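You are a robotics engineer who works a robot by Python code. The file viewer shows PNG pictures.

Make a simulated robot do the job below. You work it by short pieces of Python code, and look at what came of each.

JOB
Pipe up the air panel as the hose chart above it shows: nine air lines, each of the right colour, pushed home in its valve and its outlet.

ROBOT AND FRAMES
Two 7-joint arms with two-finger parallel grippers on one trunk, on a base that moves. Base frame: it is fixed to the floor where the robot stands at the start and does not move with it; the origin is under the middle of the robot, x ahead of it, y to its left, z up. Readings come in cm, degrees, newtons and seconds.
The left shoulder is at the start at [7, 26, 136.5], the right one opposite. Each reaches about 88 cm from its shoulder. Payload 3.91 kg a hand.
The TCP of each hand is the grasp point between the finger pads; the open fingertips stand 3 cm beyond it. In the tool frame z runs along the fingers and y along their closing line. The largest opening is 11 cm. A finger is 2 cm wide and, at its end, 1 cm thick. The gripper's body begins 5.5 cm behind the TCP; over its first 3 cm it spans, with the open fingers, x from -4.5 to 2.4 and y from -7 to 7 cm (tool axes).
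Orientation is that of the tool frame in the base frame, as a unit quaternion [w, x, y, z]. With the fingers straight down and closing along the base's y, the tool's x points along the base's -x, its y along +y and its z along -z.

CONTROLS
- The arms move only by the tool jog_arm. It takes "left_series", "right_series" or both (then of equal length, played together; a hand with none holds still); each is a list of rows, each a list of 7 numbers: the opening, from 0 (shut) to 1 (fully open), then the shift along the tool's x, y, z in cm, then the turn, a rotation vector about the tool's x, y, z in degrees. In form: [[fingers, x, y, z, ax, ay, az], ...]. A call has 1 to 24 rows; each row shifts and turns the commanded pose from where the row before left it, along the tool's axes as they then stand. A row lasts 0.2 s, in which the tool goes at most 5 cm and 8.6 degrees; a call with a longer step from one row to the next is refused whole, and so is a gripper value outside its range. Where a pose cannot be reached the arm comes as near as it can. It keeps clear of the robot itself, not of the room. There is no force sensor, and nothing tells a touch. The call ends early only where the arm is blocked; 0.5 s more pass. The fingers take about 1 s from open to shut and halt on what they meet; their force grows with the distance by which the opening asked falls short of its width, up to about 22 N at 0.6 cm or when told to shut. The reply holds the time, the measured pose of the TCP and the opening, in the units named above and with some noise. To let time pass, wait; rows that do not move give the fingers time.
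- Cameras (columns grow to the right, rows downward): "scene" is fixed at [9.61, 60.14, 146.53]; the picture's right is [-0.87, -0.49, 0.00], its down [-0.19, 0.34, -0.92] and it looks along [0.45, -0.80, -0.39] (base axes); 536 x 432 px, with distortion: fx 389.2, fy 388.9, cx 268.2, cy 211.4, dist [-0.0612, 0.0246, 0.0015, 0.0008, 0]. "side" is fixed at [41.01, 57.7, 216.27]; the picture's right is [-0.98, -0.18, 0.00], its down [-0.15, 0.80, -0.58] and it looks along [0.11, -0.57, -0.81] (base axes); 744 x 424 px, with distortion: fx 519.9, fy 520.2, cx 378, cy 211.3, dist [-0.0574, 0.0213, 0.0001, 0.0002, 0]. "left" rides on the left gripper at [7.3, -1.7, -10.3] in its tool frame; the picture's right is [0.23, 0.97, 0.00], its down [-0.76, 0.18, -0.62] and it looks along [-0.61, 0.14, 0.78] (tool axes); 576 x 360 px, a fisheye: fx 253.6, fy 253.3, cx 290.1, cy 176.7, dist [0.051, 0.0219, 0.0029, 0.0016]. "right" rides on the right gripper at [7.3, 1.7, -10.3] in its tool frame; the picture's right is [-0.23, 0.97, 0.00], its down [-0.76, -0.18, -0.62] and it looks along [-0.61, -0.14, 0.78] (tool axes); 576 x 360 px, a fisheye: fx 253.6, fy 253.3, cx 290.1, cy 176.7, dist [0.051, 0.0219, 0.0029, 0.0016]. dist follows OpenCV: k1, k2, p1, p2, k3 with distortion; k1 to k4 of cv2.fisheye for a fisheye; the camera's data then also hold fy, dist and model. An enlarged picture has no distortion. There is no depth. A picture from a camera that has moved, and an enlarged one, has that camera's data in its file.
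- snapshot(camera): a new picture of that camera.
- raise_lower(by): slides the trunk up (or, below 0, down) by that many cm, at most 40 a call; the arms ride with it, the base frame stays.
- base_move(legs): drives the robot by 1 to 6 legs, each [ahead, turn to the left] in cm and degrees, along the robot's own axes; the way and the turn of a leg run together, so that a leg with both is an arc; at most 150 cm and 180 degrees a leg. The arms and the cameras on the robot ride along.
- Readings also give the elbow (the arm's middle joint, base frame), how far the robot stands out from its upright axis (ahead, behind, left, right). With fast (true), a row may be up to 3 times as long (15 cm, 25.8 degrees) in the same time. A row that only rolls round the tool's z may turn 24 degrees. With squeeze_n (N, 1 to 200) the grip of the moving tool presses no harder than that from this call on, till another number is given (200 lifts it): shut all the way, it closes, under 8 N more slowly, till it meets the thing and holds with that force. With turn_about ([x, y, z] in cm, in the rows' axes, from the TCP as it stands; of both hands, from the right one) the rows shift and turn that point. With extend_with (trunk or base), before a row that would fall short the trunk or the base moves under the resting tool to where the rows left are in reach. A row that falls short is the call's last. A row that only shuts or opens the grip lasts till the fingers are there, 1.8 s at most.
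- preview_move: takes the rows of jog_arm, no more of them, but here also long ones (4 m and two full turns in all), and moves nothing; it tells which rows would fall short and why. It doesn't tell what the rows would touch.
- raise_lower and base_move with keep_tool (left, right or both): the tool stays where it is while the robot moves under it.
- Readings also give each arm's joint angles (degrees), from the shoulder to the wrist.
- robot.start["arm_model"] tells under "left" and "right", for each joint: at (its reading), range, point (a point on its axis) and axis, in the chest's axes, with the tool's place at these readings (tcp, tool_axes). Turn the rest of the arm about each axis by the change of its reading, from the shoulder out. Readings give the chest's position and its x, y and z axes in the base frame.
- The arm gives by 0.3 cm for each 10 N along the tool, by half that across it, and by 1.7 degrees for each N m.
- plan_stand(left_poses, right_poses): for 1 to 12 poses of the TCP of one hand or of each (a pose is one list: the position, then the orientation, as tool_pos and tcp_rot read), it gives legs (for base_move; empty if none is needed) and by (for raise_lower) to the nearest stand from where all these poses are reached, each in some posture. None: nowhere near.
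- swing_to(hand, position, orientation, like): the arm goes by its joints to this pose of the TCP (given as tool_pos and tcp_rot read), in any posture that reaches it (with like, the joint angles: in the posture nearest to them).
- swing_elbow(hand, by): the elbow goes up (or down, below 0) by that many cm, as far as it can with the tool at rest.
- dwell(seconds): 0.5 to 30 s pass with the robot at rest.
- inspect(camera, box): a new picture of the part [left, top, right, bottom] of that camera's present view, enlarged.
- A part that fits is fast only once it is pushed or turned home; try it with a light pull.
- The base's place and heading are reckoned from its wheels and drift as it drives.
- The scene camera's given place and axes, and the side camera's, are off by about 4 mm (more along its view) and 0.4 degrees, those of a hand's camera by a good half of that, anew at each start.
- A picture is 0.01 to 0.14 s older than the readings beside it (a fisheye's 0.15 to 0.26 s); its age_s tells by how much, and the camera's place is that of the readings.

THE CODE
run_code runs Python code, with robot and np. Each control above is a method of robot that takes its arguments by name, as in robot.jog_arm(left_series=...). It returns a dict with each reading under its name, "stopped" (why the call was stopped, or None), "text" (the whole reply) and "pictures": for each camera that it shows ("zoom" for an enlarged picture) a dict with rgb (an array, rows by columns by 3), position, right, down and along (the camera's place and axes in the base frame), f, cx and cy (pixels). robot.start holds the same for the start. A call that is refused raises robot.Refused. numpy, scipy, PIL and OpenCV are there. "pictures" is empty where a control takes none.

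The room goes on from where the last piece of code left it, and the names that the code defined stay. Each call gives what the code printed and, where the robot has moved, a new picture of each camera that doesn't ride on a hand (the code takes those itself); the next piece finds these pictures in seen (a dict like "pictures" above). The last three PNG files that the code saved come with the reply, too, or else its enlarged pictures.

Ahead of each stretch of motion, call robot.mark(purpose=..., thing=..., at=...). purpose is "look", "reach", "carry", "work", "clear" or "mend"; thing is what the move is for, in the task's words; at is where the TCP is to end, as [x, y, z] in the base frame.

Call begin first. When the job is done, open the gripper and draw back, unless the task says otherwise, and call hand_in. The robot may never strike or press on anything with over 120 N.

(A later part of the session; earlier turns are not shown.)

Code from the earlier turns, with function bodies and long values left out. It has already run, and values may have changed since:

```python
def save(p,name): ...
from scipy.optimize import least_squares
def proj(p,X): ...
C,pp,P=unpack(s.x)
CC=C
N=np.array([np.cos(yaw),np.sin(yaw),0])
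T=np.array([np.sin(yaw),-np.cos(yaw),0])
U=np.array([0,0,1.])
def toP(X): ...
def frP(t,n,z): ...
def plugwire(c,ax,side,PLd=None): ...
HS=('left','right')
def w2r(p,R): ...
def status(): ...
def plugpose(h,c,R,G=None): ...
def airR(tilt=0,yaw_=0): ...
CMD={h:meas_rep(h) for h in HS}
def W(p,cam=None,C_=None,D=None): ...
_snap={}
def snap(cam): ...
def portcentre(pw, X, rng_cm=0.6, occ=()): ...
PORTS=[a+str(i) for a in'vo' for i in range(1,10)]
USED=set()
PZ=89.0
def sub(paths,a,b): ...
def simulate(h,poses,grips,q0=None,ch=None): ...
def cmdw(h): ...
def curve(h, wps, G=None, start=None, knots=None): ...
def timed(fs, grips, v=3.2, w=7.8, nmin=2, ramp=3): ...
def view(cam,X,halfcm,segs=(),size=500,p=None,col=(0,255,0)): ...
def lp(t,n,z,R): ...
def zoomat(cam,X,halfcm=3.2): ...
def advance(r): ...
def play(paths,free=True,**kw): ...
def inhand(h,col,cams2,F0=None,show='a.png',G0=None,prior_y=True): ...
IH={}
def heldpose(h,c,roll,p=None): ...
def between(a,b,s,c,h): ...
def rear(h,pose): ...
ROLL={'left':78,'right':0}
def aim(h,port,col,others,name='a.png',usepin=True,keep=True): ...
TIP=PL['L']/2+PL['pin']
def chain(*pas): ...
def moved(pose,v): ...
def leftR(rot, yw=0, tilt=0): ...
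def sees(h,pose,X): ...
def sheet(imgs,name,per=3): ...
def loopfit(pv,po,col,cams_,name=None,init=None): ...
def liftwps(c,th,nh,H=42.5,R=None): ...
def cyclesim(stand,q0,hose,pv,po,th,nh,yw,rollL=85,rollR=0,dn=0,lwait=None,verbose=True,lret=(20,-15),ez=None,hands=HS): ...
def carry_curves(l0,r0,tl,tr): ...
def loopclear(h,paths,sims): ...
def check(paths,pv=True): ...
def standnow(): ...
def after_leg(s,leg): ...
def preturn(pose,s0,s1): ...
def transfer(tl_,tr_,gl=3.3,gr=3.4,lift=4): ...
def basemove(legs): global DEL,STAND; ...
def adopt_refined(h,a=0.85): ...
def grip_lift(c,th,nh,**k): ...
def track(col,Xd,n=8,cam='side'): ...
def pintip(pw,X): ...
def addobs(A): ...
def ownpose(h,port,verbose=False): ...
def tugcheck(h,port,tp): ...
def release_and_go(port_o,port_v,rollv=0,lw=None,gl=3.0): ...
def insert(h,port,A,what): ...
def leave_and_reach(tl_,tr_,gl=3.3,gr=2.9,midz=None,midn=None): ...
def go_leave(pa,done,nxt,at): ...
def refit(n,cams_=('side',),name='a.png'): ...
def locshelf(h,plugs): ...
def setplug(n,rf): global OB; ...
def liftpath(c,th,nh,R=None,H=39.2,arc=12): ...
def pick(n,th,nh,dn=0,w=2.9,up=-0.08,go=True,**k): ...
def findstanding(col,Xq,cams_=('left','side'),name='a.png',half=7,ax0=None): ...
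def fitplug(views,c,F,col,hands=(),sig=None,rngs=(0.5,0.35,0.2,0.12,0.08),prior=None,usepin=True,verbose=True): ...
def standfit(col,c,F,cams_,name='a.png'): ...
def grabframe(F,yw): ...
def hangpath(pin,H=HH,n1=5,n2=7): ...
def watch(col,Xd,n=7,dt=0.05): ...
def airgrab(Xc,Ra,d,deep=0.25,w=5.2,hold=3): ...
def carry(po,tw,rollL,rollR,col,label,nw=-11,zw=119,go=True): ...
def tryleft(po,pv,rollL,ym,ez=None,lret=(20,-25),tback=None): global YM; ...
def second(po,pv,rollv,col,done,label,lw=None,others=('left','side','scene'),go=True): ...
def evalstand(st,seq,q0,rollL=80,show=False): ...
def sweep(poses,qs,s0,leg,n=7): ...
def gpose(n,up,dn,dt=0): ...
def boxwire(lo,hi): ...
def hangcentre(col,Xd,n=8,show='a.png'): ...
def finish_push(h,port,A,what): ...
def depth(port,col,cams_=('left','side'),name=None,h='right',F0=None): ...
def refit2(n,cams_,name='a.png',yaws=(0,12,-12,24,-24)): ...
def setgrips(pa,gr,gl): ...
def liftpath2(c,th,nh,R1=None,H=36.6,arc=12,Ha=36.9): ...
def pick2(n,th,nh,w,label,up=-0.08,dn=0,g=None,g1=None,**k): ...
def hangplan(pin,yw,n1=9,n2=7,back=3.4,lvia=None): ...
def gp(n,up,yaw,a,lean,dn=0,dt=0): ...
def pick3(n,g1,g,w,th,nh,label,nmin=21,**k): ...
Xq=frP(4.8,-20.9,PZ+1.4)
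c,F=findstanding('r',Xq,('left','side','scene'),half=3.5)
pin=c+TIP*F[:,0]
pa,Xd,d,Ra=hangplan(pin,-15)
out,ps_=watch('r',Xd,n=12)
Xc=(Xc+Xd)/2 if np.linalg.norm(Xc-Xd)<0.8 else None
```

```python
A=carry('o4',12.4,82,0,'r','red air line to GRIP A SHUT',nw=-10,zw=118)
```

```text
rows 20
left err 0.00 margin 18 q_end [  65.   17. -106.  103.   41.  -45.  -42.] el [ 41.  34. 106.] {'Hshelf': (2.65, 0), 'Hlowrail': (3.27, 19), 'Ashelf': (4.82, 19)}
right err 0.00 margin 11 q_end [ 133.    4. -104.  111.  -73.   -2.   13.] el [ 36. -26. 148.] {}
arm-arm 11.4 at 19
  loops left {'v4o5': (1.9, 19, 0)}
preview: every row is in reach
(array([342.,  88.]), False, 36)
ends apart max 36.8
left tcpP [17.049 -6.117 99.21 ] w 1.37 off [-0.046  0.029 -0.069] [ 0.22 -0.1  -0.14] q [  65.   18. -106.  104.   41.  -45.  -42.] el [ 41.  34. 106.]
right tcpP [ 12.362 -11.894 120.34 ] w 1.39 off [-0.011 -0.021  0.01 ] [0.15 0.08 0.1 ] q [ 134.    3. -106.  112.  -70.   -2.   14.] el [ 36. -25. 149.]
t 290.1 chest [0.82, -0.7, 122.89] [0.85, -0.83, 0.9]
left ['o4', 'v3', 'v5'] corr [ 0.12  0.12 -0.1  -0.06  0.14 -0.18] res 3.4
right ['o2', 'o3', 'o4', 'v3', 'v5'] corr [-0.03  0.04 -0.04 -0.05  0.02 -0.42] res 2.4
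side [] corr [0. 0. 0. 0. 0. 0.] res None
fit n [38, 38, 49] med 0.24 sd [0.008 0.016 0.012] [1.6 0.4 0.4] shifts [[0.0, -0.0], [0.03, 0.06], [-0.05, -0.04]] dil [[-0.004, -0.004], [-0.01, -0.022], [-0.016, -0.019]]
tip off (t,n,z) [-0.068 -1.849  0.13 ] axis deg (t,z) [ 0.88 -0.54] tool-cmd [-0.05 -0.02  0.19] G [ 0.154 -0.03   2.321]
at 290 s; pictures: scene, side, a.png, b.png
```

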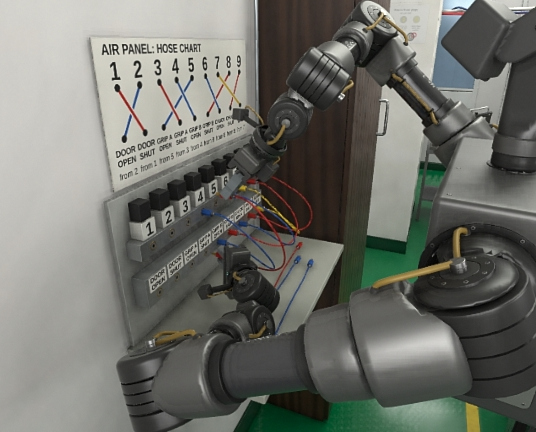

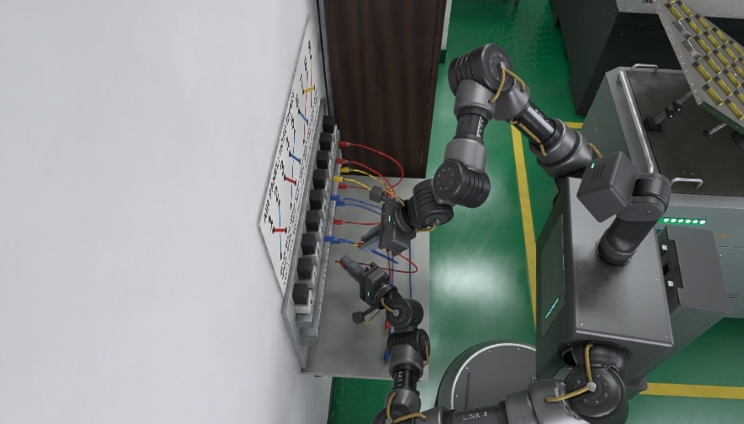

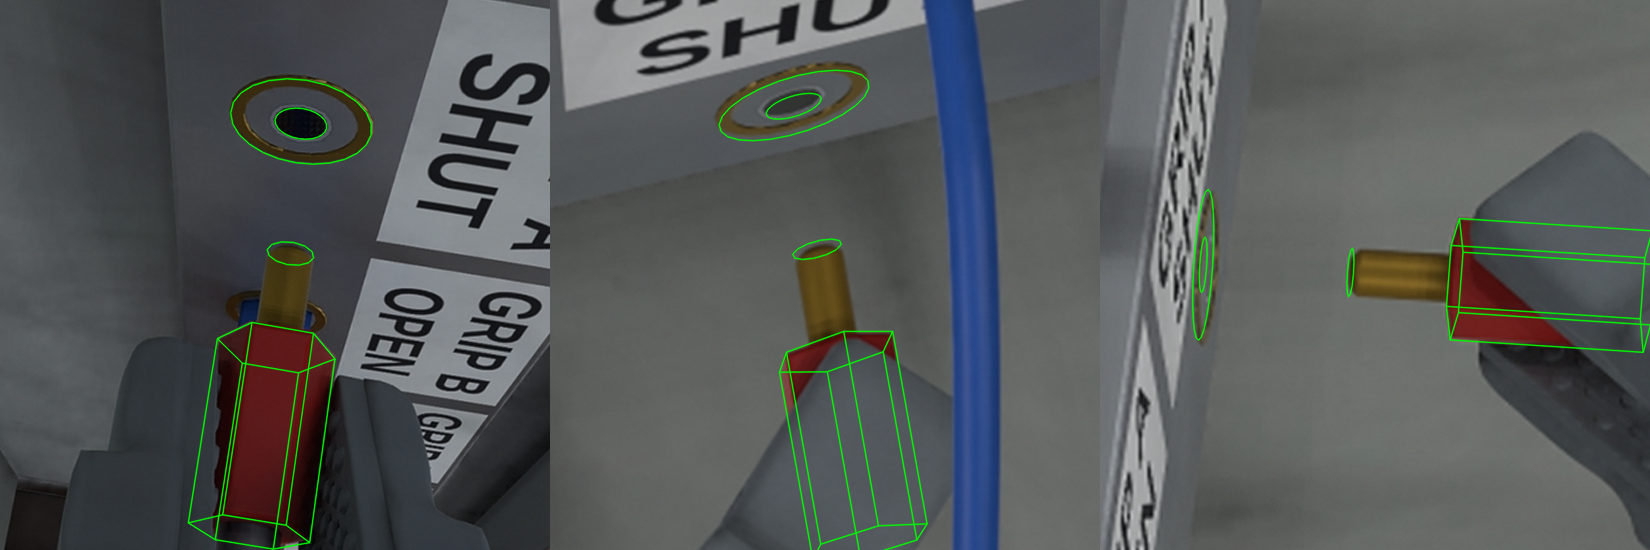

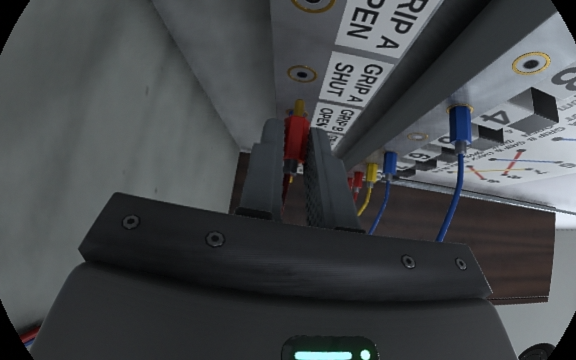

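```python
_snap.clear(); A=aim('left','o4','r',['right','side'],name='b.png')
print([l.get('res') for l in A['Ls']], A['Ls'][0].keys())
```

```text
left ['o4', 'v3', 'v5'] corr [ 0.13  0.13 -0.09 -0.05  0.13 -0.19] res 3.5
right ['o2', 'o3', 'o4', 'v3', 'v5'] corr [-0.03  0.04 -0.04 -0.05  0.02 -0.42] res 2.4
side [] corr [0. 0. 0. 0. 0. 0.] res None
fit n [38, 38, 50] med 0.24 sd [0.008 0.016 0.012] [1.6 0.4 0.4] shifts [[0.0, -0.0], [0.03, 0.06], [-0.04, -0.04]] dil [[-0.004, -0.004], [-0.011, -0.022], [-0.015, -0.018]]
tip off (t,n,z) [-0.067 -1.847  0.13 ] axis deg (t,z) [ 0.88 -0.55] tool-cmd [-0.05 -0.02  0.19] G [ 0.157 -0.033  2.322]
[None, None, None] dict_keys(['cam', 'x', 'z', 'pw', 'ports', 'obs'])
at 290 s; pictures: b.png
```

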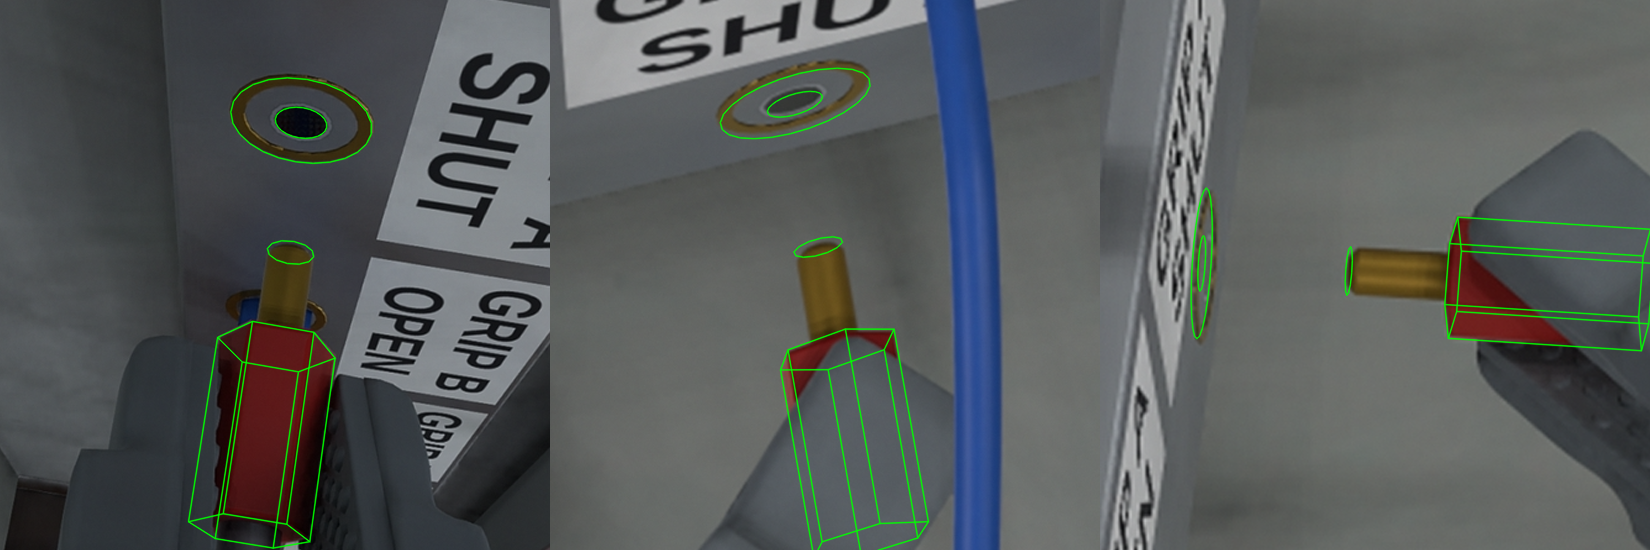

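```python
def localize(cam,port,z0=None,maxn=6,verbose=True):
    # pose correction of this camera (now) from the ports round 'port'
    z0=z0 or zoomat(cam,P[port]-2*N,3.5)
    if z0 is None: return None
    pw0=W(snap(cam)); obs=[]; done=set()
    def tryp(z):
        pw=W(z)
        for n in PORTS:
            if n in USED or n in done or (P[n]-pw['position'])@pw['along']<3: continue
            v=pw['position']-P[n]
            if -(v@N)/np.linalg.norm(v)<0.12: continue
            r=portcentre(pw,P[n],0.6)
            if r and 0.29<r[1]<0.39 and r[2]<0.014: obs.append((z,n,r[0])); done.add(n)
    tryp(z0)
    if cam in HS:
        k=0
        for n in sorted(PORTS,key=lambda n:np.linalg.norm(P[n]-P[port])):
            if n in USED or n in done: continue
            v=pw0['position']-P[n]
            if -(v@N)/np.linalg.norm(v)<0.12 or np.linalg.norm(v)>45: continue
            z=zoomat(cam,P[n],2.0)
            if z is None: continue
            k+=1; tryp(z)
            if k>=maxn or len(done)>=5: break
    s0=np.array([.09,.09,.09,.08,.08,.08]) if cam in HS else np.array([.04,.04,.04,.01,.01,.01])
    def rs(x,sc,rob):
        r=[x/s0/sc]
        for z,n,uv in obs:
            pw=W(z,C_={cam:CC[cam]+x}); px=pw['f']/((P[n]-pw['position'])@pw['along']); e=(proj(pw,P[n])-uv)/np.hypot(0.25,px*(0.004 if n==port else 0.01)); r.append(np.sign(e)*np.sqrt(rob*np.log1p(e**2/rob)))
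        return np.concatenate(r)
    sc=1; s=least_squares(rs,np.zeros(6),args=(1,8))
    if obs and cam in HS and np.abs(s.fun[6:]).max()>1.2:
        sc=4; s=least_squares(rs,np.zeros(6),args=(4,1000))
    if verbose: print(cam,[o[1] for o in obs],'corr',s.x.round(2),'res',np.abs(s.fun[6:]).max().round(1) if obs else None,'loose' if sc>1 else '')
    return dict(cam=cam,x=s.x,z=z0,pw=W(z0,C_={cam:CC[cam]+s.x}),ports=done,obs=obs,sc=sc)
_snap.clear(); A=aim('left','o4','r',['right','side'],name='b.png'); status()
```

```text
left ['o4', 'v3', 'v5'] corr [ 0.17  0.07 -0.13 -0.32  0.05 -0.42] res 0.3 loose
right ['o4', 'o3', 'o2', 'v3', 'v5'] corr [ 0.06  0.05 -0.04 -0.06 -0.06 -0.62] res 0.4 loose
side [] corr [0. 0. 0. 0. 0. 0.] res None 
fit n [38, 37, 49] med 0.24 sd [0.008 0.016 0.012] [1.6 0.4 0.4] shifts [[0.0, -0.0], [0.03, 0.06], [-0.04, -0.03]] dil [[-0.003, -0.004], [-0.014, -0.022], [-0.015, -0.019]]
tip off (t,n,z) [-0.064 -1.845  0.139] axis deg (t,z) [ 0.88 -0.7 ] tool-cmd [-0.08 -0.02  0.22] G [ 0.146 -0.032  2.349]
left tcpP [17.049 -6.117 99.21 ] w 1.37 off [-0.046  0.029 -0.069] [ 0.22 -0.1  -0.14] q [  65.   18. -106.  104.   41.  -45.  -42.] el [ 41.  34. 106.]
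right tcpP [ 12.362 -11.894 120.34 ] w 1.39 off [-0.011 -0.021  0.01 ] [0.15 0.08 0.1 ] q [ 134.    3. -106.  112.  -70.   -2.   14.] el [ 36. -25. 149.]
t 290.1 chest [0.82, -0.7, 122.89] [0.85, -0.83, 0.9]
at 290 s; pictures: b.png
```

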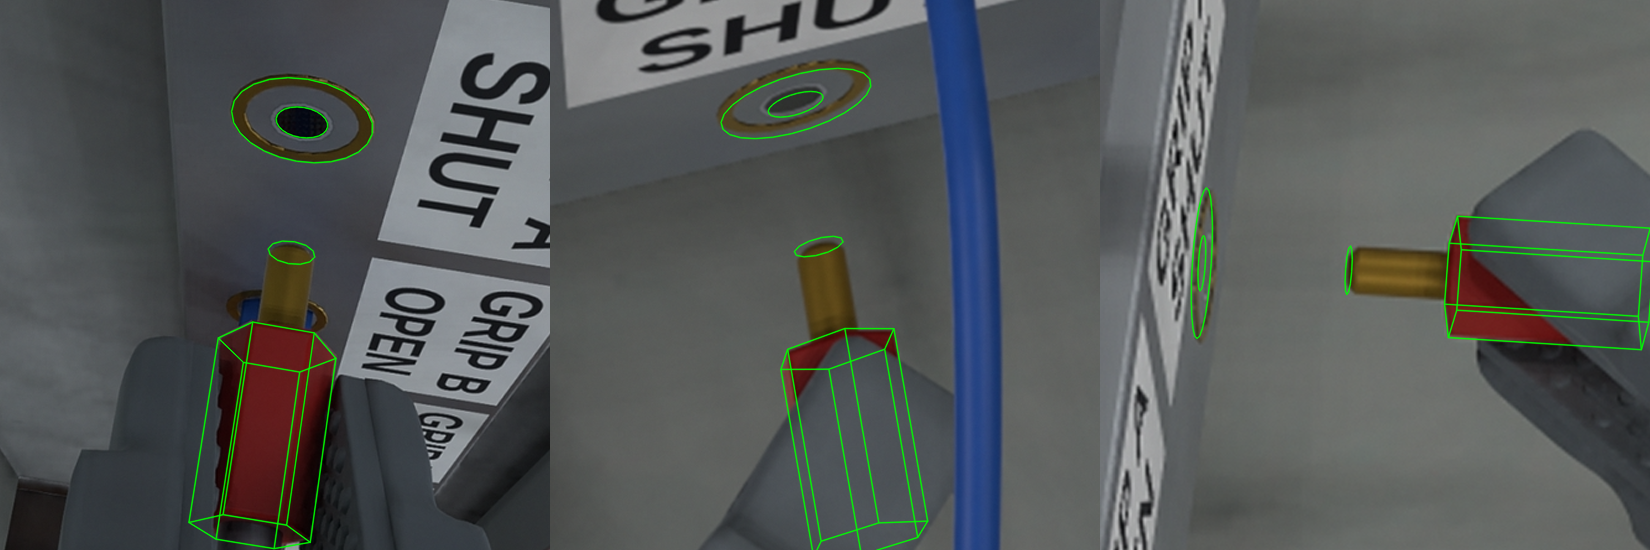

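```python
advance(robot.dwell(seconds=0.5)); A=aim('left','o4','r',['right','side'],name='b.png')
if np.hypot(A['e'][0],A['e'][2])<0.35:
    addobs(A); tp=insert('left','o4',A,'push the red plug into GRIP A SHUT')
```

```text
left ['o4', 'v3', 'v5'] corr [ 0.06  0.1  -0.04  0.02  0.03 -0.08] res 0.7 
right ['o4', 'o3', 'o2', 'v3', 'v5'] corr [ 0.04 -0.01  0.1   0.05 -0.01 -0.01] res 0.4 
side [] corr [0. 0. 0. 0. 0. 0.] res None 
fit n [38, 36, 49] med 0.11 sd [0.008 0.016 0.012] [1.5 0.4 0.3] shifts [[0.0, -0.0], [0.01, 0.0], [0.03, 0.02]] dil [[-0.011, -0.008], [-0.006, -0.015], [-0.011, -0.019]]
tip off (t,n,z) [ 0.019 -1.769  0.043] axis deg (t,z) [ 0.44 -0.36] tool-cmd [0.   0.02 0.1 ] G [ 0.138 -0.025  2.387]
at mouth [-0.005 -0.434 -0.05 ] ['o3', 'o4', 'v3', 'v5']
left ['o3', 'v3', 'v5'] corr [ 0.03  0.02 -0.02  0.03  0.   -0.04] res 0.4 
tool-cmd [-0.13 -0.79  0.02] rot [-0.21  0.26 -0.48] plug centre by hand [ 0.02 -1.15 -0.01]
at 294 s; pictures: scene, side, b.png, a.png
```

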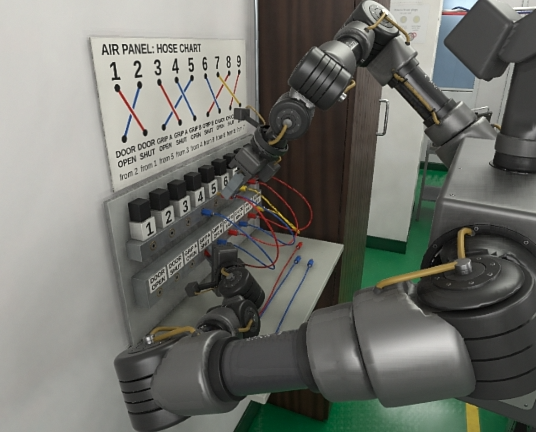

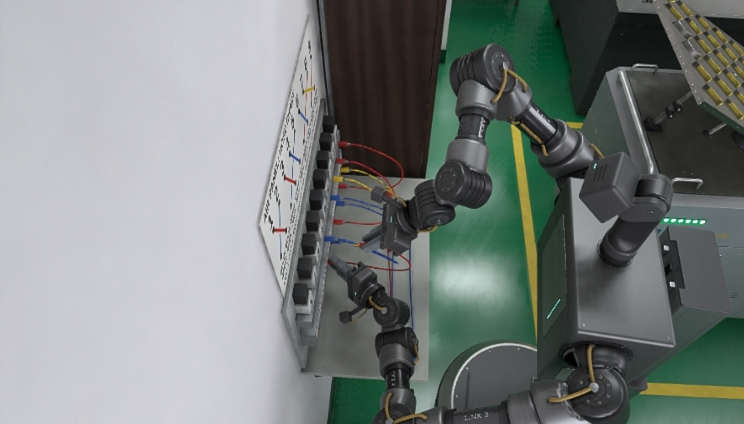

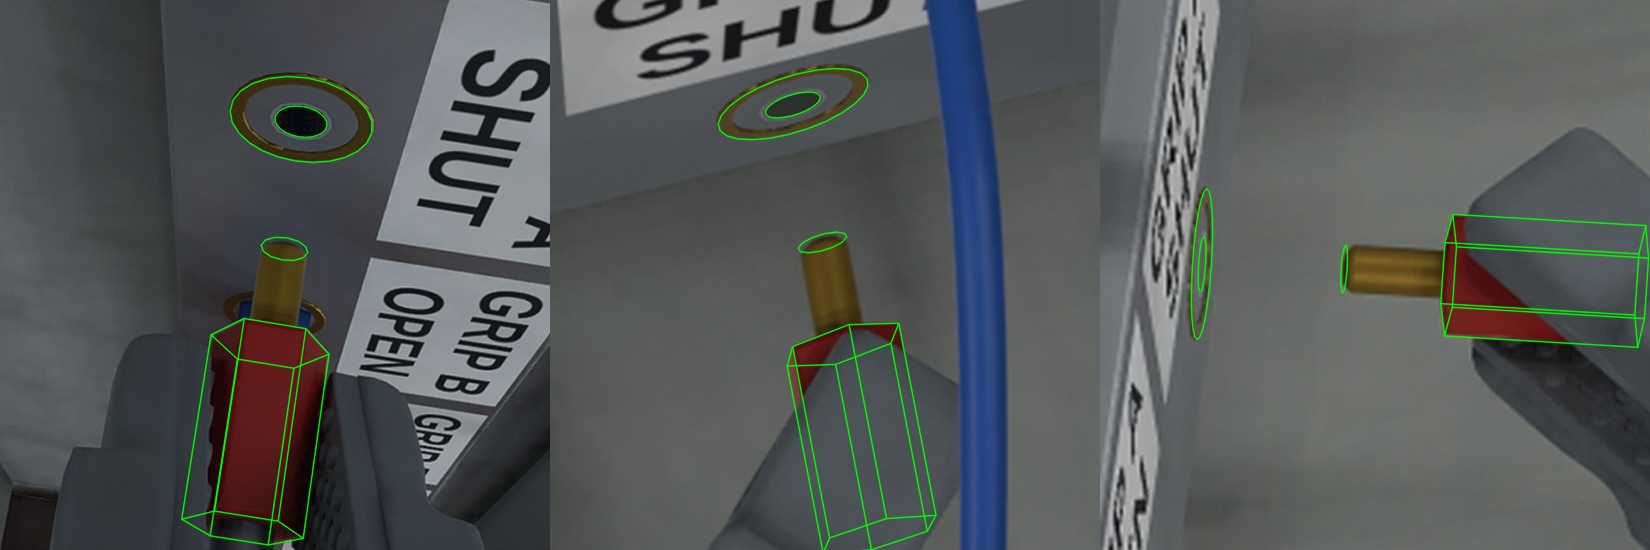

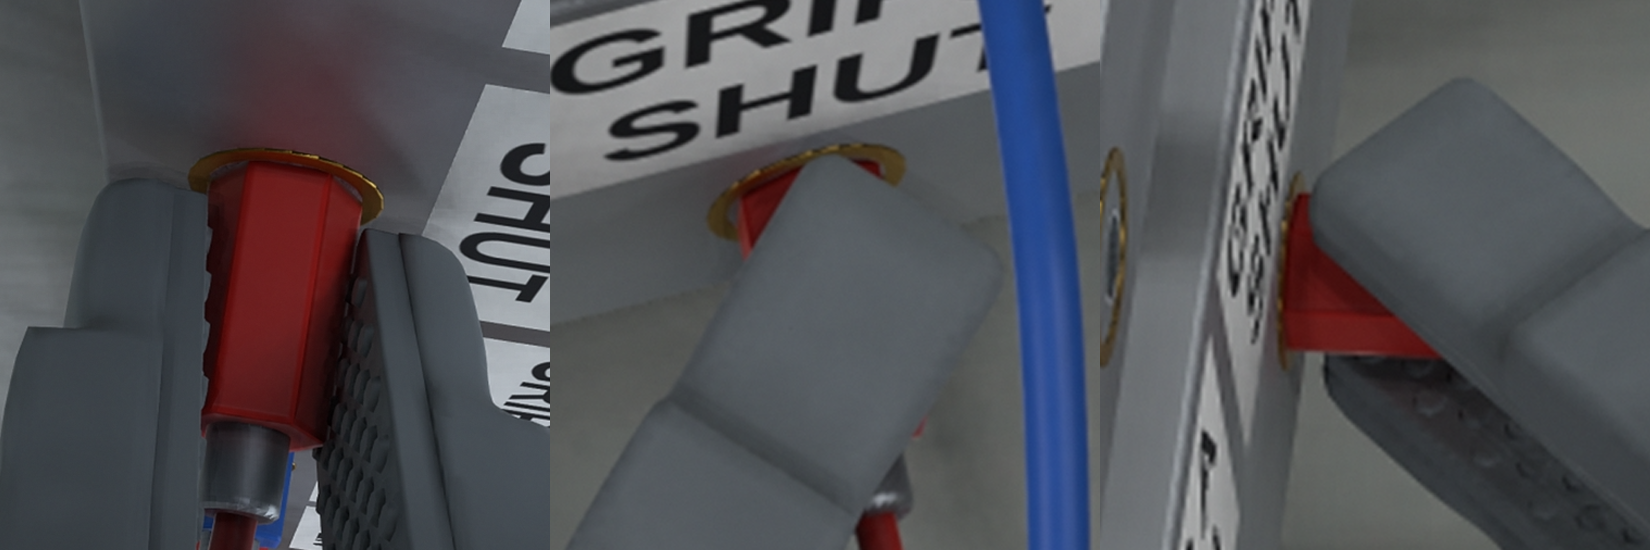

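```python
def second(po,pv,rollv,col,done,label,lw=None,others=('left','side','scene'),go=True):
    pa,tr,lw=release_and_go(po,pv,rollv,lw); ok=check(pa); print(sees('left',lw,P[pv]-1.5*N))
    if ok and go:
        robot.mark(purpose='clear',thing=done,at=[float(x) for x in w2r(*lw)[0]]); play(sub(pa,0,2),free=False)
        robot.mark(purpose='carry',thing=label,at=[float(x) for x in w2r(*tr)[0]]); play(sub(pa,2,99)); advance(robot.dwell(seconds=0.5)); status()
        A=aim('right',pv,col,others); save(snap('left'),'b.png'); return A
def carry(po,tw,rollL,rollR,col,label,nw=-11,zw=119,go=True,cc=None):
    ROLL['left']=rollL; tl=heldpose('left',P[po]-4.3*N,rollL); tr=heldpose('right',frP(tw,nw,zw),rollR)
    pa=timed((cc or carry_curves)(cmdw('left'),cmdw('right'),tl,tr),{},v=2.6,w=7,ramp=4); ok=check(pa); print(sees('right',tr,P[po]-1.5*N))
    dmax=max(np.linalg.norm(rear('left',a)-rear('right',b)) for a,b in zip(pa['left'][0],pa['right'][0])); print('ends apart max',round(dmax,1))
    if ok and go:
        robot.mark(purpose='carry',thing=label,at=[float(x) for x in w2r(*tl)[0]]); play(pa); advance(robot.dwell(seconds=0.5)); status()
        A=aim('left',po,col,['right','side']); save(snap('left'),'b.png'); return A
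if tugcheck('left','o4',tp):
    A=second('o4','v3',0,'r','red plug in GRIP A SHUT','red air line to valve 3',lw=lp(0,-11.5,100,leftR(20,-32)))
```

```text
pull 0.13 cm; plug at -1.15 -> -1.16
rows 18
left err 0.00 margin 26 q_end [  81.   55. -112.  118.    8.    4.   -7.] el [ 31.  55. 118.] {'Hshelf': (5.88, 1), 'Hlowrail': (0.25, 1), 'Hwall': (3.74, 0), 'Ashelf': (5.31, 0)}
right err 0.00 margin 14 q_end [ 124.    0. -113.  103.  -65.  -11.    7.] el [ 40. -24. 143.] {'Huprail': (3.47, 17), 'Hvalves': (4.08, 17)}
arm-arm 8.2 at 10
  loops left {'v4o5': (3.3, 1, 0)}
  loops right {'v4o5': (3.9, 15, 2)}
preview: every row is in reach
(array([432.,  88.]), False, 29)
left tcpP [ -2.299 -12.29  100.73 ] w 2.97 off [-0.049  0.015 -0.   ] [-0.02  0.08 -0.06] q [  80.   55. -111.  118.    7.    4.   -7.] el [ 31.  55. 118.]
right tcpP [ 12.3    -6.303 112.29 ] w 1.39 off [-0.05  -0.098 -0.069] [0.15 0.08 0.1 ] q [ 124.    1. -113.  104.  -65.  -11.    7.] el [ 40. -24. 143.]
t 299.9 chest [1.01, -0.9, 122.85] [0.85, -0.83, 0.9]
right ['v3', 'o3', 'v2', 'v1', 'v5'] corr [ 0.13  0.06  0.04 -0.03 -0.01 -0.01] res 0.5 
left ['v3', 'v5', 'v2', 'o3'] corr [-0.12  0.01  0.1  -0.03  0.    0.  ] res 0.5 
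side [] corr [0. 0. 0. 0. 0. 0.] res None 
scene ['v3'] corr [-0.01 -0.01 -0.    0.   -0.    0.  ] res 0.0 
fit n [41, 74, 46, 29] med 0.2 sd [0.005 0.009 0.01 ] [1.6 0.2 0.2] shifts [[-0.0, -0.0], [-0.0, -0.0], [0.05, 0.01], [0.0, -0.0]] dil [[-0.008, -0.018], [-0.007, -0.011], [-0.009, -0.067], [-0.016, -0.013]]
tip off (t,n,z) [ 0.008 -1.869 -0.175] axis deg (t,z) [ 0.12 -0.21] tool-cmd [ 0.05 -0.01 -0.16] G [-0.013 -0.03   2.952]
at 300 s; pictures: scene, side, a.png, b.png
```

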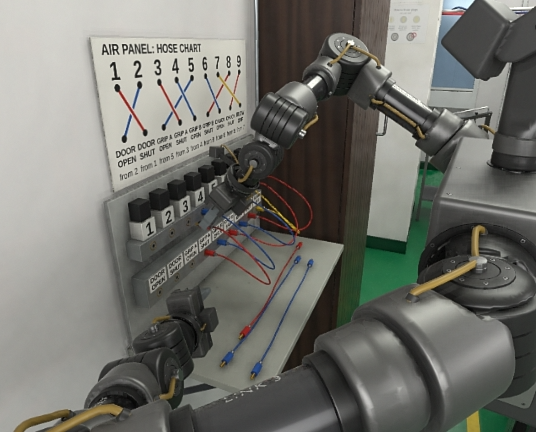

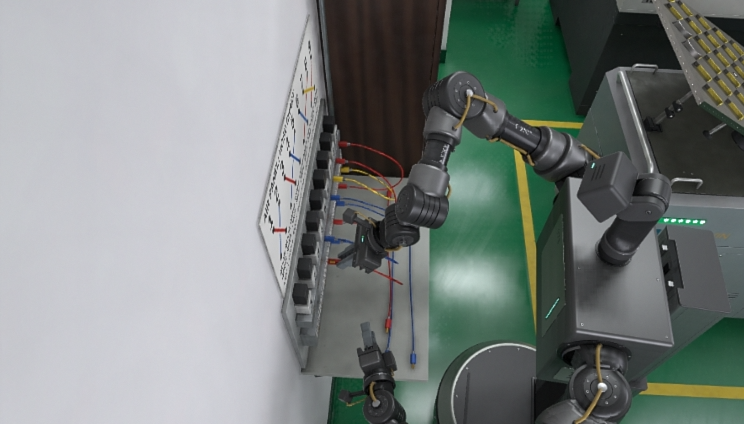

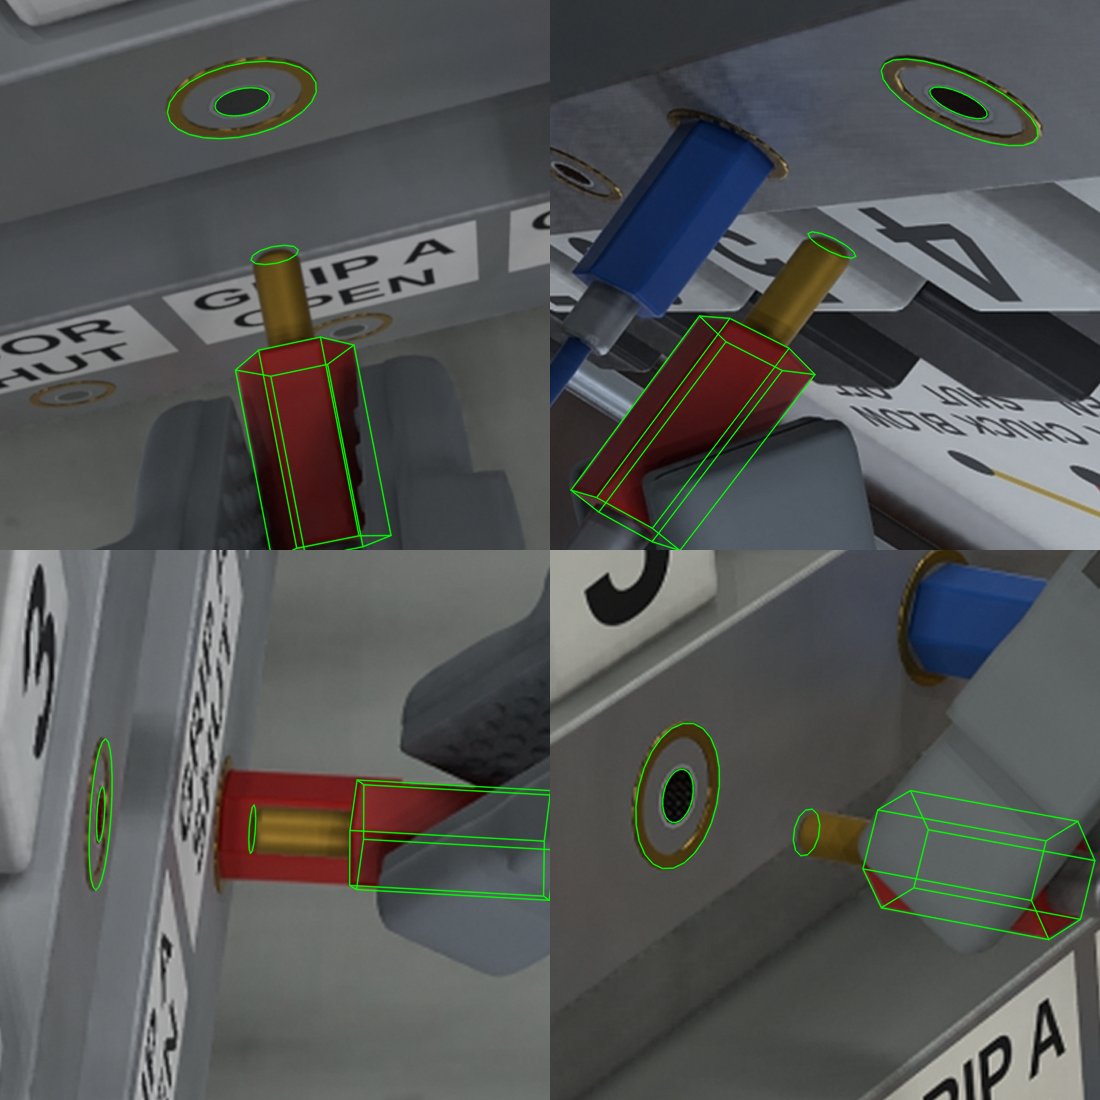

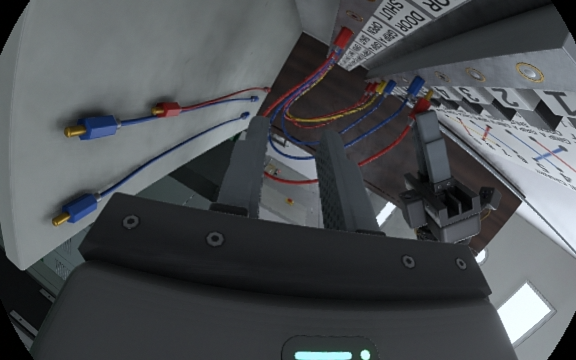

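```python
addobs(A); tp=insert('right','v3',A,'push the red plug into valve 3')
```

```text
at mouth [ 0.037 -0.394  0.052] ['v1', 'v2', 'v3', 'v5']
right ['v1'] corr [ 0.03 -0.02  0.02  0.    0.01  0.  ] res 0.0 
tool-cmd [-0.06 -0.79  0.15] rot [-0.63  0.48  0.1 ] plug centre by hand [-0.04 -1.16 -0.01]
at 303 s; pictures: scene, side, a.png
```

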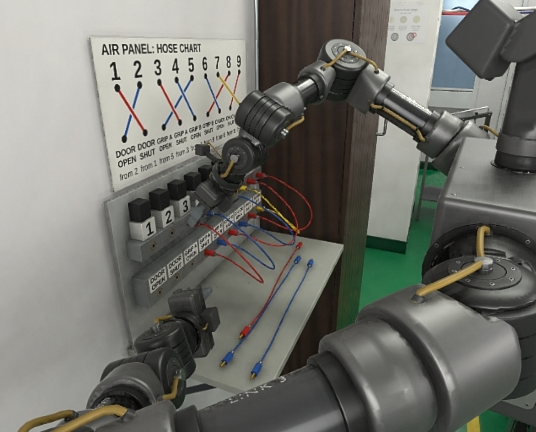

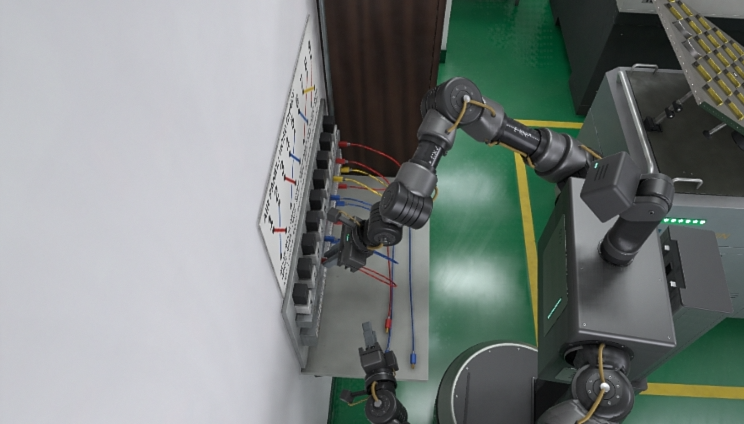

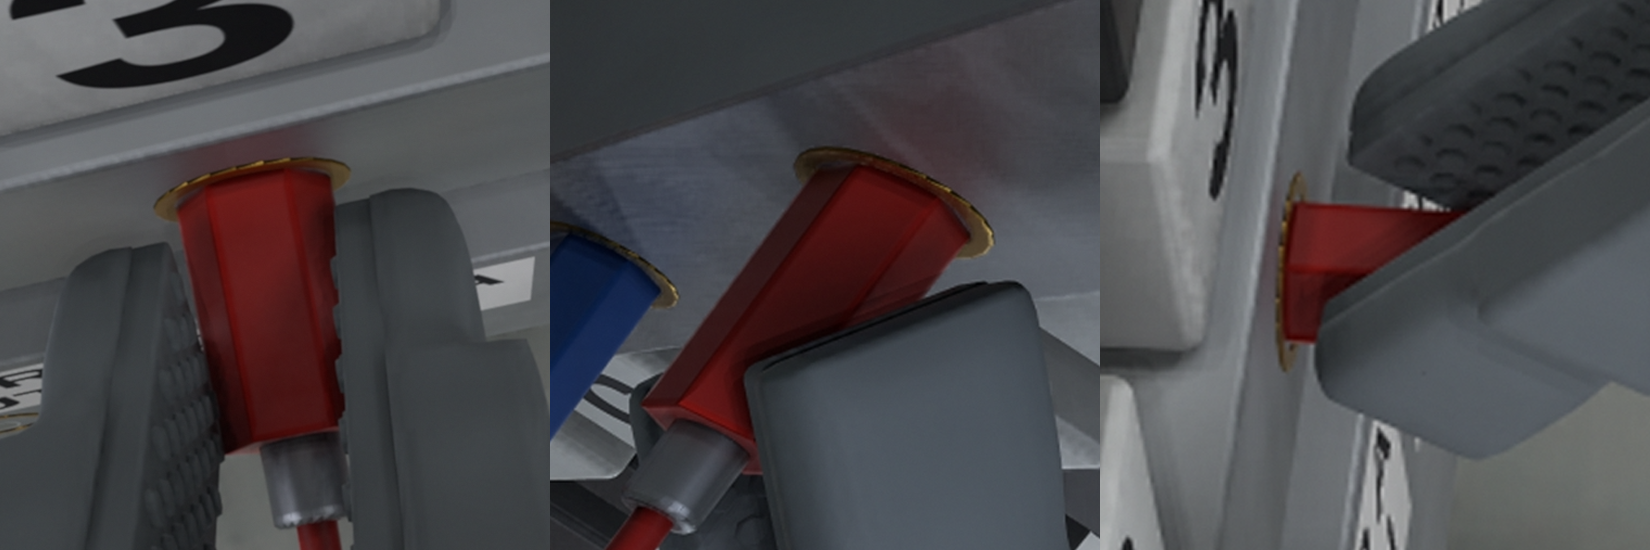

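```python
print(tugcheck('right','v3',tp)); loopfit('v3','o4','r',['left','side','scene'],name='b.png')
ims=[]
for n in('h5L','h7L','h4L'):
    rf=refit2(n,('scene','left'),None,yaws=(0,)); setplug(n,rf); ims+=rf[3][:1]
sheet(ims+[view('side',P['v3']-1.5*N,2.4,plugwire(P['v3']-1.18*N,N,T)),view('left',frP(4,-18,PZ),8,[]),view('scene',frP(40,-18,PZ),10,[])],'a.png',3)
```

```text
pull 0.09 cm; plug at -1.16 -> -1.20
True
v3o4 [[12.4, -3.2, 110.1], [11.8, -7.5, 108.9], [10.8, -12.4, 106.1], [10.8, -16.3, 102.8], [12.1, -17.8, 99.7], [14.8, -16.3, 97.3], [17.0, -14.1, 96.0], [17.7, -12.9, 95.9], [17.8, -10.9, 97.0], [18.3, -6.7, 98.5]]
h5L moved [ 0.05  0.   -0.  ] now [ -1.7  -16.49  88.73] yaw 3.8 score 164
h7L moved [-0.01 -0.08 -0.  ] now [ -2.2  -23.1   88.74] yaw 0.0 score 155
h4L moved [ 0.03  0.03 -0.  ] now [  6.83 -16.24  88.73] yaw 4.2 score 143
at 304 s; pictures: scene, side, b.png, a.png
```

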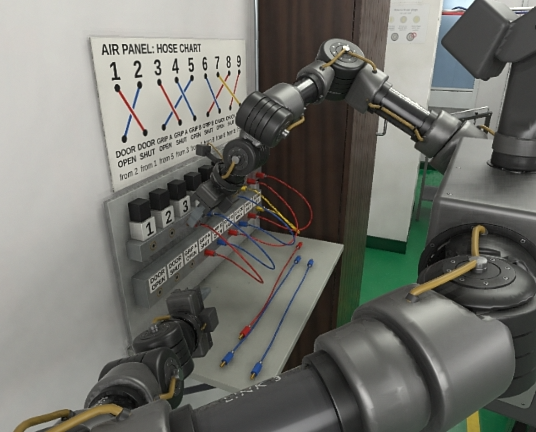

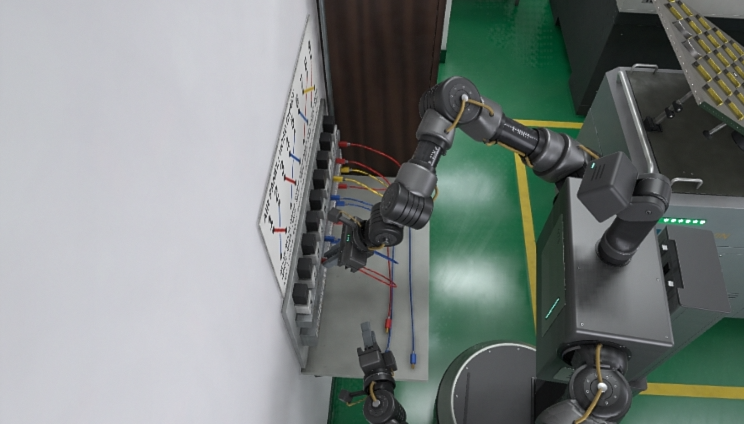

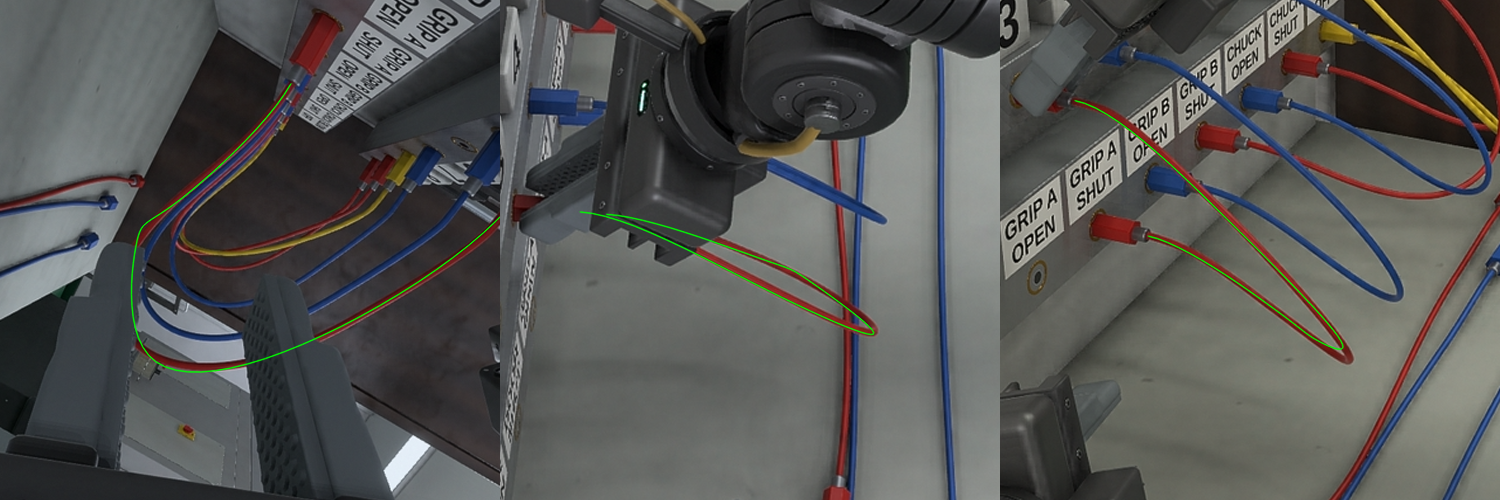

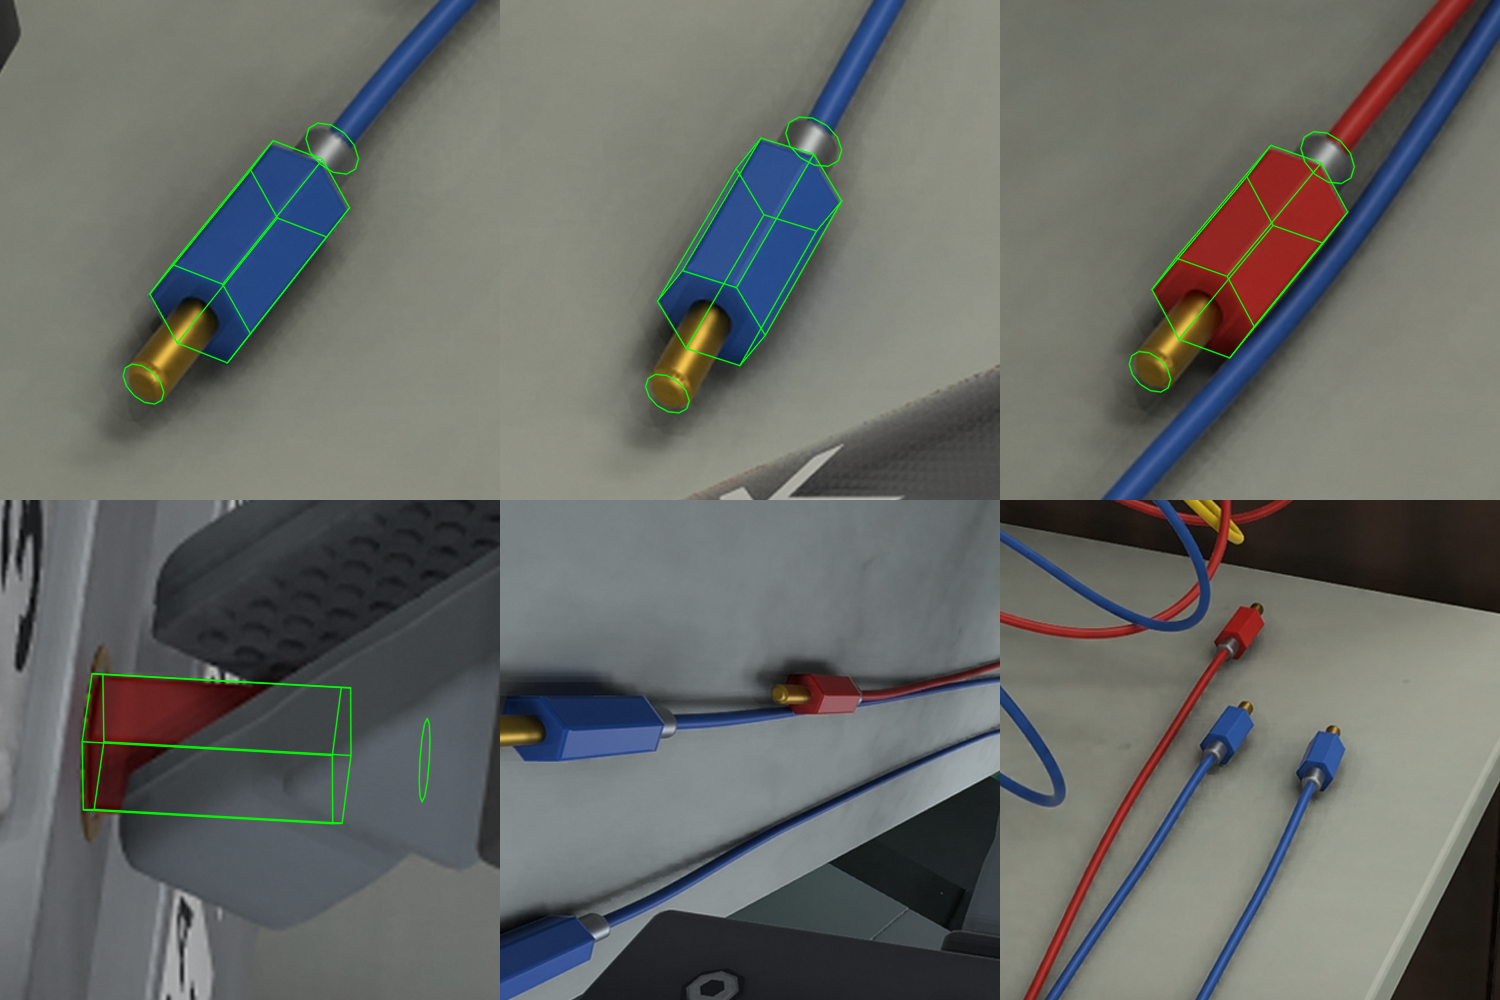

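```python
for yaw,a,lean in[(4,40,0),(20,40,0),(22,38,3),(25,37,3),(22,35,4),(28,38,3)]:
    ps_=[gp('h5L',u,yaw,a,lean,dn=-0.16*u,dt=-0.24*u) for u in(12,8,5,2,0)]; pa={'right':(ps_,[3.2/11]*5)}; s=simulate('right',*pa['right'],q0=[92,10,-108,95,-30,0,-85])
    print(yaw,a,lean,'m',round(min(o['m'] for o in s)),s[-1]['q'].round(),end=' '); loopclear('right',pa,s)
GY=(23,37.5,3); w5=3.1
hov=gp('h5L',5,*GY,dn=-0.8,dt=-1.2); g1=gp('h5L',1.8,*GY,dn=0.0,dt=-0.2); g=gp('h5L',0.03,*GY,dn=0.0)
lw=lp(-14,-18,96,airR(-20,-15))
r0=cmdw('right'); r1=moved(r0,3.0*U-1.5*N)
m1=between(r1,hov,0.35,frP(4,-12.5,114),'right'); m2=between(r1,hov,0.85,frP(-4,-17.8,103),'right')
fr=curve('right',[r1,m1,m2,hov]); f0=curve('left',[lw])
mv=timed({'left':lambda s:f0(1-(1-s)**2),'right':fr},{'left':3.0/11,'right':w5/11},v=3.6)
pa=chain({'right':([r0,r0],[2.0/11,w5/11])},mv); check(pa)
pb=timed({'right':curve('right',[g1,g],start=hov,knots=[0,0.55,1])},{'right':w5/11},v=1.5,nmin=5)
th,nh=1,-20.3
sv=CMD['right']; CMD['right']=w2r(*g); pl=timed({'right':liftpath2(P['h5L'],th,nh,arc=9)},{'right':0},v=3.6,nmin=21,ramp=2); CMD['right']=sv
check(chain(pa,pb,pl),pv=False)
for s in(-1,1): print([toP(g[0]+g[1]@[x,s*y,3]).round(2).tolist() for x in(-1,1) for y in(w5/2,w5/2+1)])
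```

```text
4 40 0 m 29 [  88.    8. -112.   98.  -28.   -2.  -95.]   loops right {'v3o4': (-2.6, 4, 4), 'v4o5': (-0.2, 4, 4)}
20 40 0 m 28 [  87.    8. -111.  105.  -30.  -19.  -80.]   loops right {'v3o4': (-0.2, 4, 4), 'v4o5': (2.1, 4, 4)}
22 38 3 m 25 [  89.    6. -112.  106.  -33.  -23.  -76.]   loops right {'v3o4': (0.9, 4, 4), 'v4o5': (3.7, 4, 4)}
25 37 3 m 24 [  90.    4. -112.  107.  -35.  -25.  -71.]   loops right {'v3o4': (1.6, 4, 4)}
22 35 4 m 23 [  91.    3. -113.  105.  -36.  -22.  -72.]   loops right {'v3o4': (1.4, 4, 4)}
28 38 3 m 23 [  89.    4. -112.  108.  -35.  -28.  -68.]   loops right {'v3o4': (1.9, 3, 0)}
rows 21
left err 0.00 margin 25 q_end [  91.   64. -116.  107.  -25.   43.   47.] el [ 26.  59. 122.] {}
right err 0.00 margin 19 q_end [ 100.    1. -115.  110.  -32.  -21.  -63.] el [ 46. -24. 128.] {'Hshelf': (5.0, 20), 'Hlowrail': (5.6, 1), 'Huprail': (0.44, 1), 'Hvalves': (1.27, 2), 'Hwall': (3.94, 1)}
arm-arm 7.4 at 17
  loops right {'v4o5': (3.3, 1, 2), 'v3o4': (1.0, 0, 3)}
preview: every row is in reach
rows 49
left err 0.00 margin 25 q_end [  91.   64. -116.  107.  -25.   43.   47.] el [ 26.  59. 122.] {}
right err 0.00 margin 19 q_end [129.  16. -97. 104. -36.  33. -70.] el [ 37. -34. 146.] {'Hshelf': (0.03, 27), 'Hlowrail': (5.6, 1), 'Huprail': (0.44, 1), 'Hvalves': (1.27, 2), 'Hwall': (3.94, 1)}
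arm-arm 7.4 at 17
  loops right {'v4o5': (3.3, 1, 2), 'v3o4': (1.0, 0, 3)}
[[-1.67, -18.04, 88.21], [-2.06, -18.96, 88.16], [-3.16, -17.48, 89.43], [-3.55, -18.4, 89.37]]
[[-0.46, -15.19, 88.37], [-0.07, -14.28, 88.43], [-1.95, -14.63, 89.59], [-1.56, -13.71, 89.64]]
at 304 s; pictures: scene, side
```

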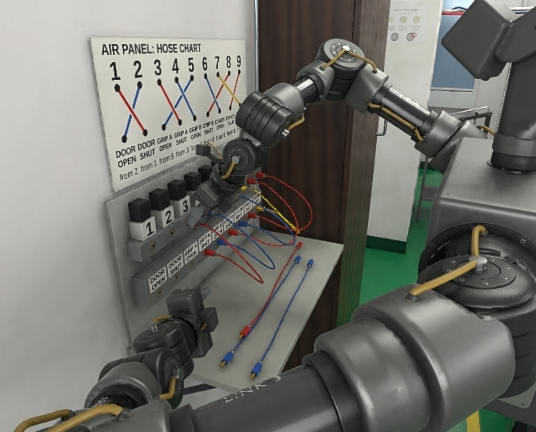

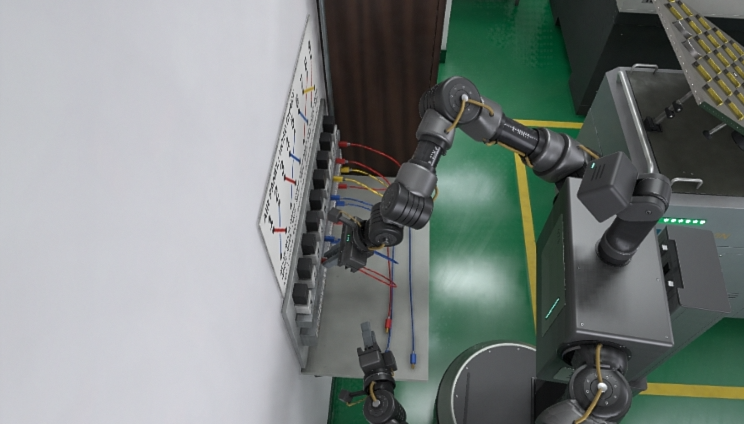

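```python
go_leave(pa,'red air line, valve 3 to GRIP A SHUT','blue air line for valve 5',g); advance(robot.dwell(seconds=0.5)); status()
rf=refit2('h5L',('scene','right','left','side'),yaws=(0,)); _snap.clear(); locshelf('right',['h5L','h7L'])
sheet([snap('left')['rgb'],snap('right')['rgb']],'b.png',2)
```

```text
left tcpP [-15.914 -17.249  97.37 ] w 2.97 off [ 0.043  0.116 -0.005] [-0.11 -0.28 -0.07] q [  92.   65. -115.  108.  -26.   43.   47.] el [ 25.  59. 122.]
right tcpP [ -1.235 -17.843  96.2  ] w 3.09 off [ 0.093  0.079 -0.024] [-0.03  0.09 -0.32] q [ 101.    2. -114.  110.  -33.  -20.  -62.] el [ 46. -25. 128.]
t 309.7 chest [1.01, -0.74, 121.88] [0.85, -0.83, 0.9]
h5L moved [-0.05 -0.01  0.  ] now [ -1.75 -16.5   88.74] yaw 3.7 score 292
right ['h5L', 'o1'] res 1.2 tool-cmd [ 0.01  0.08 -0.1 ] sd [0.038 0.032 0.025]
at 310 s; pictures: scene, side, a.png, b.png
```

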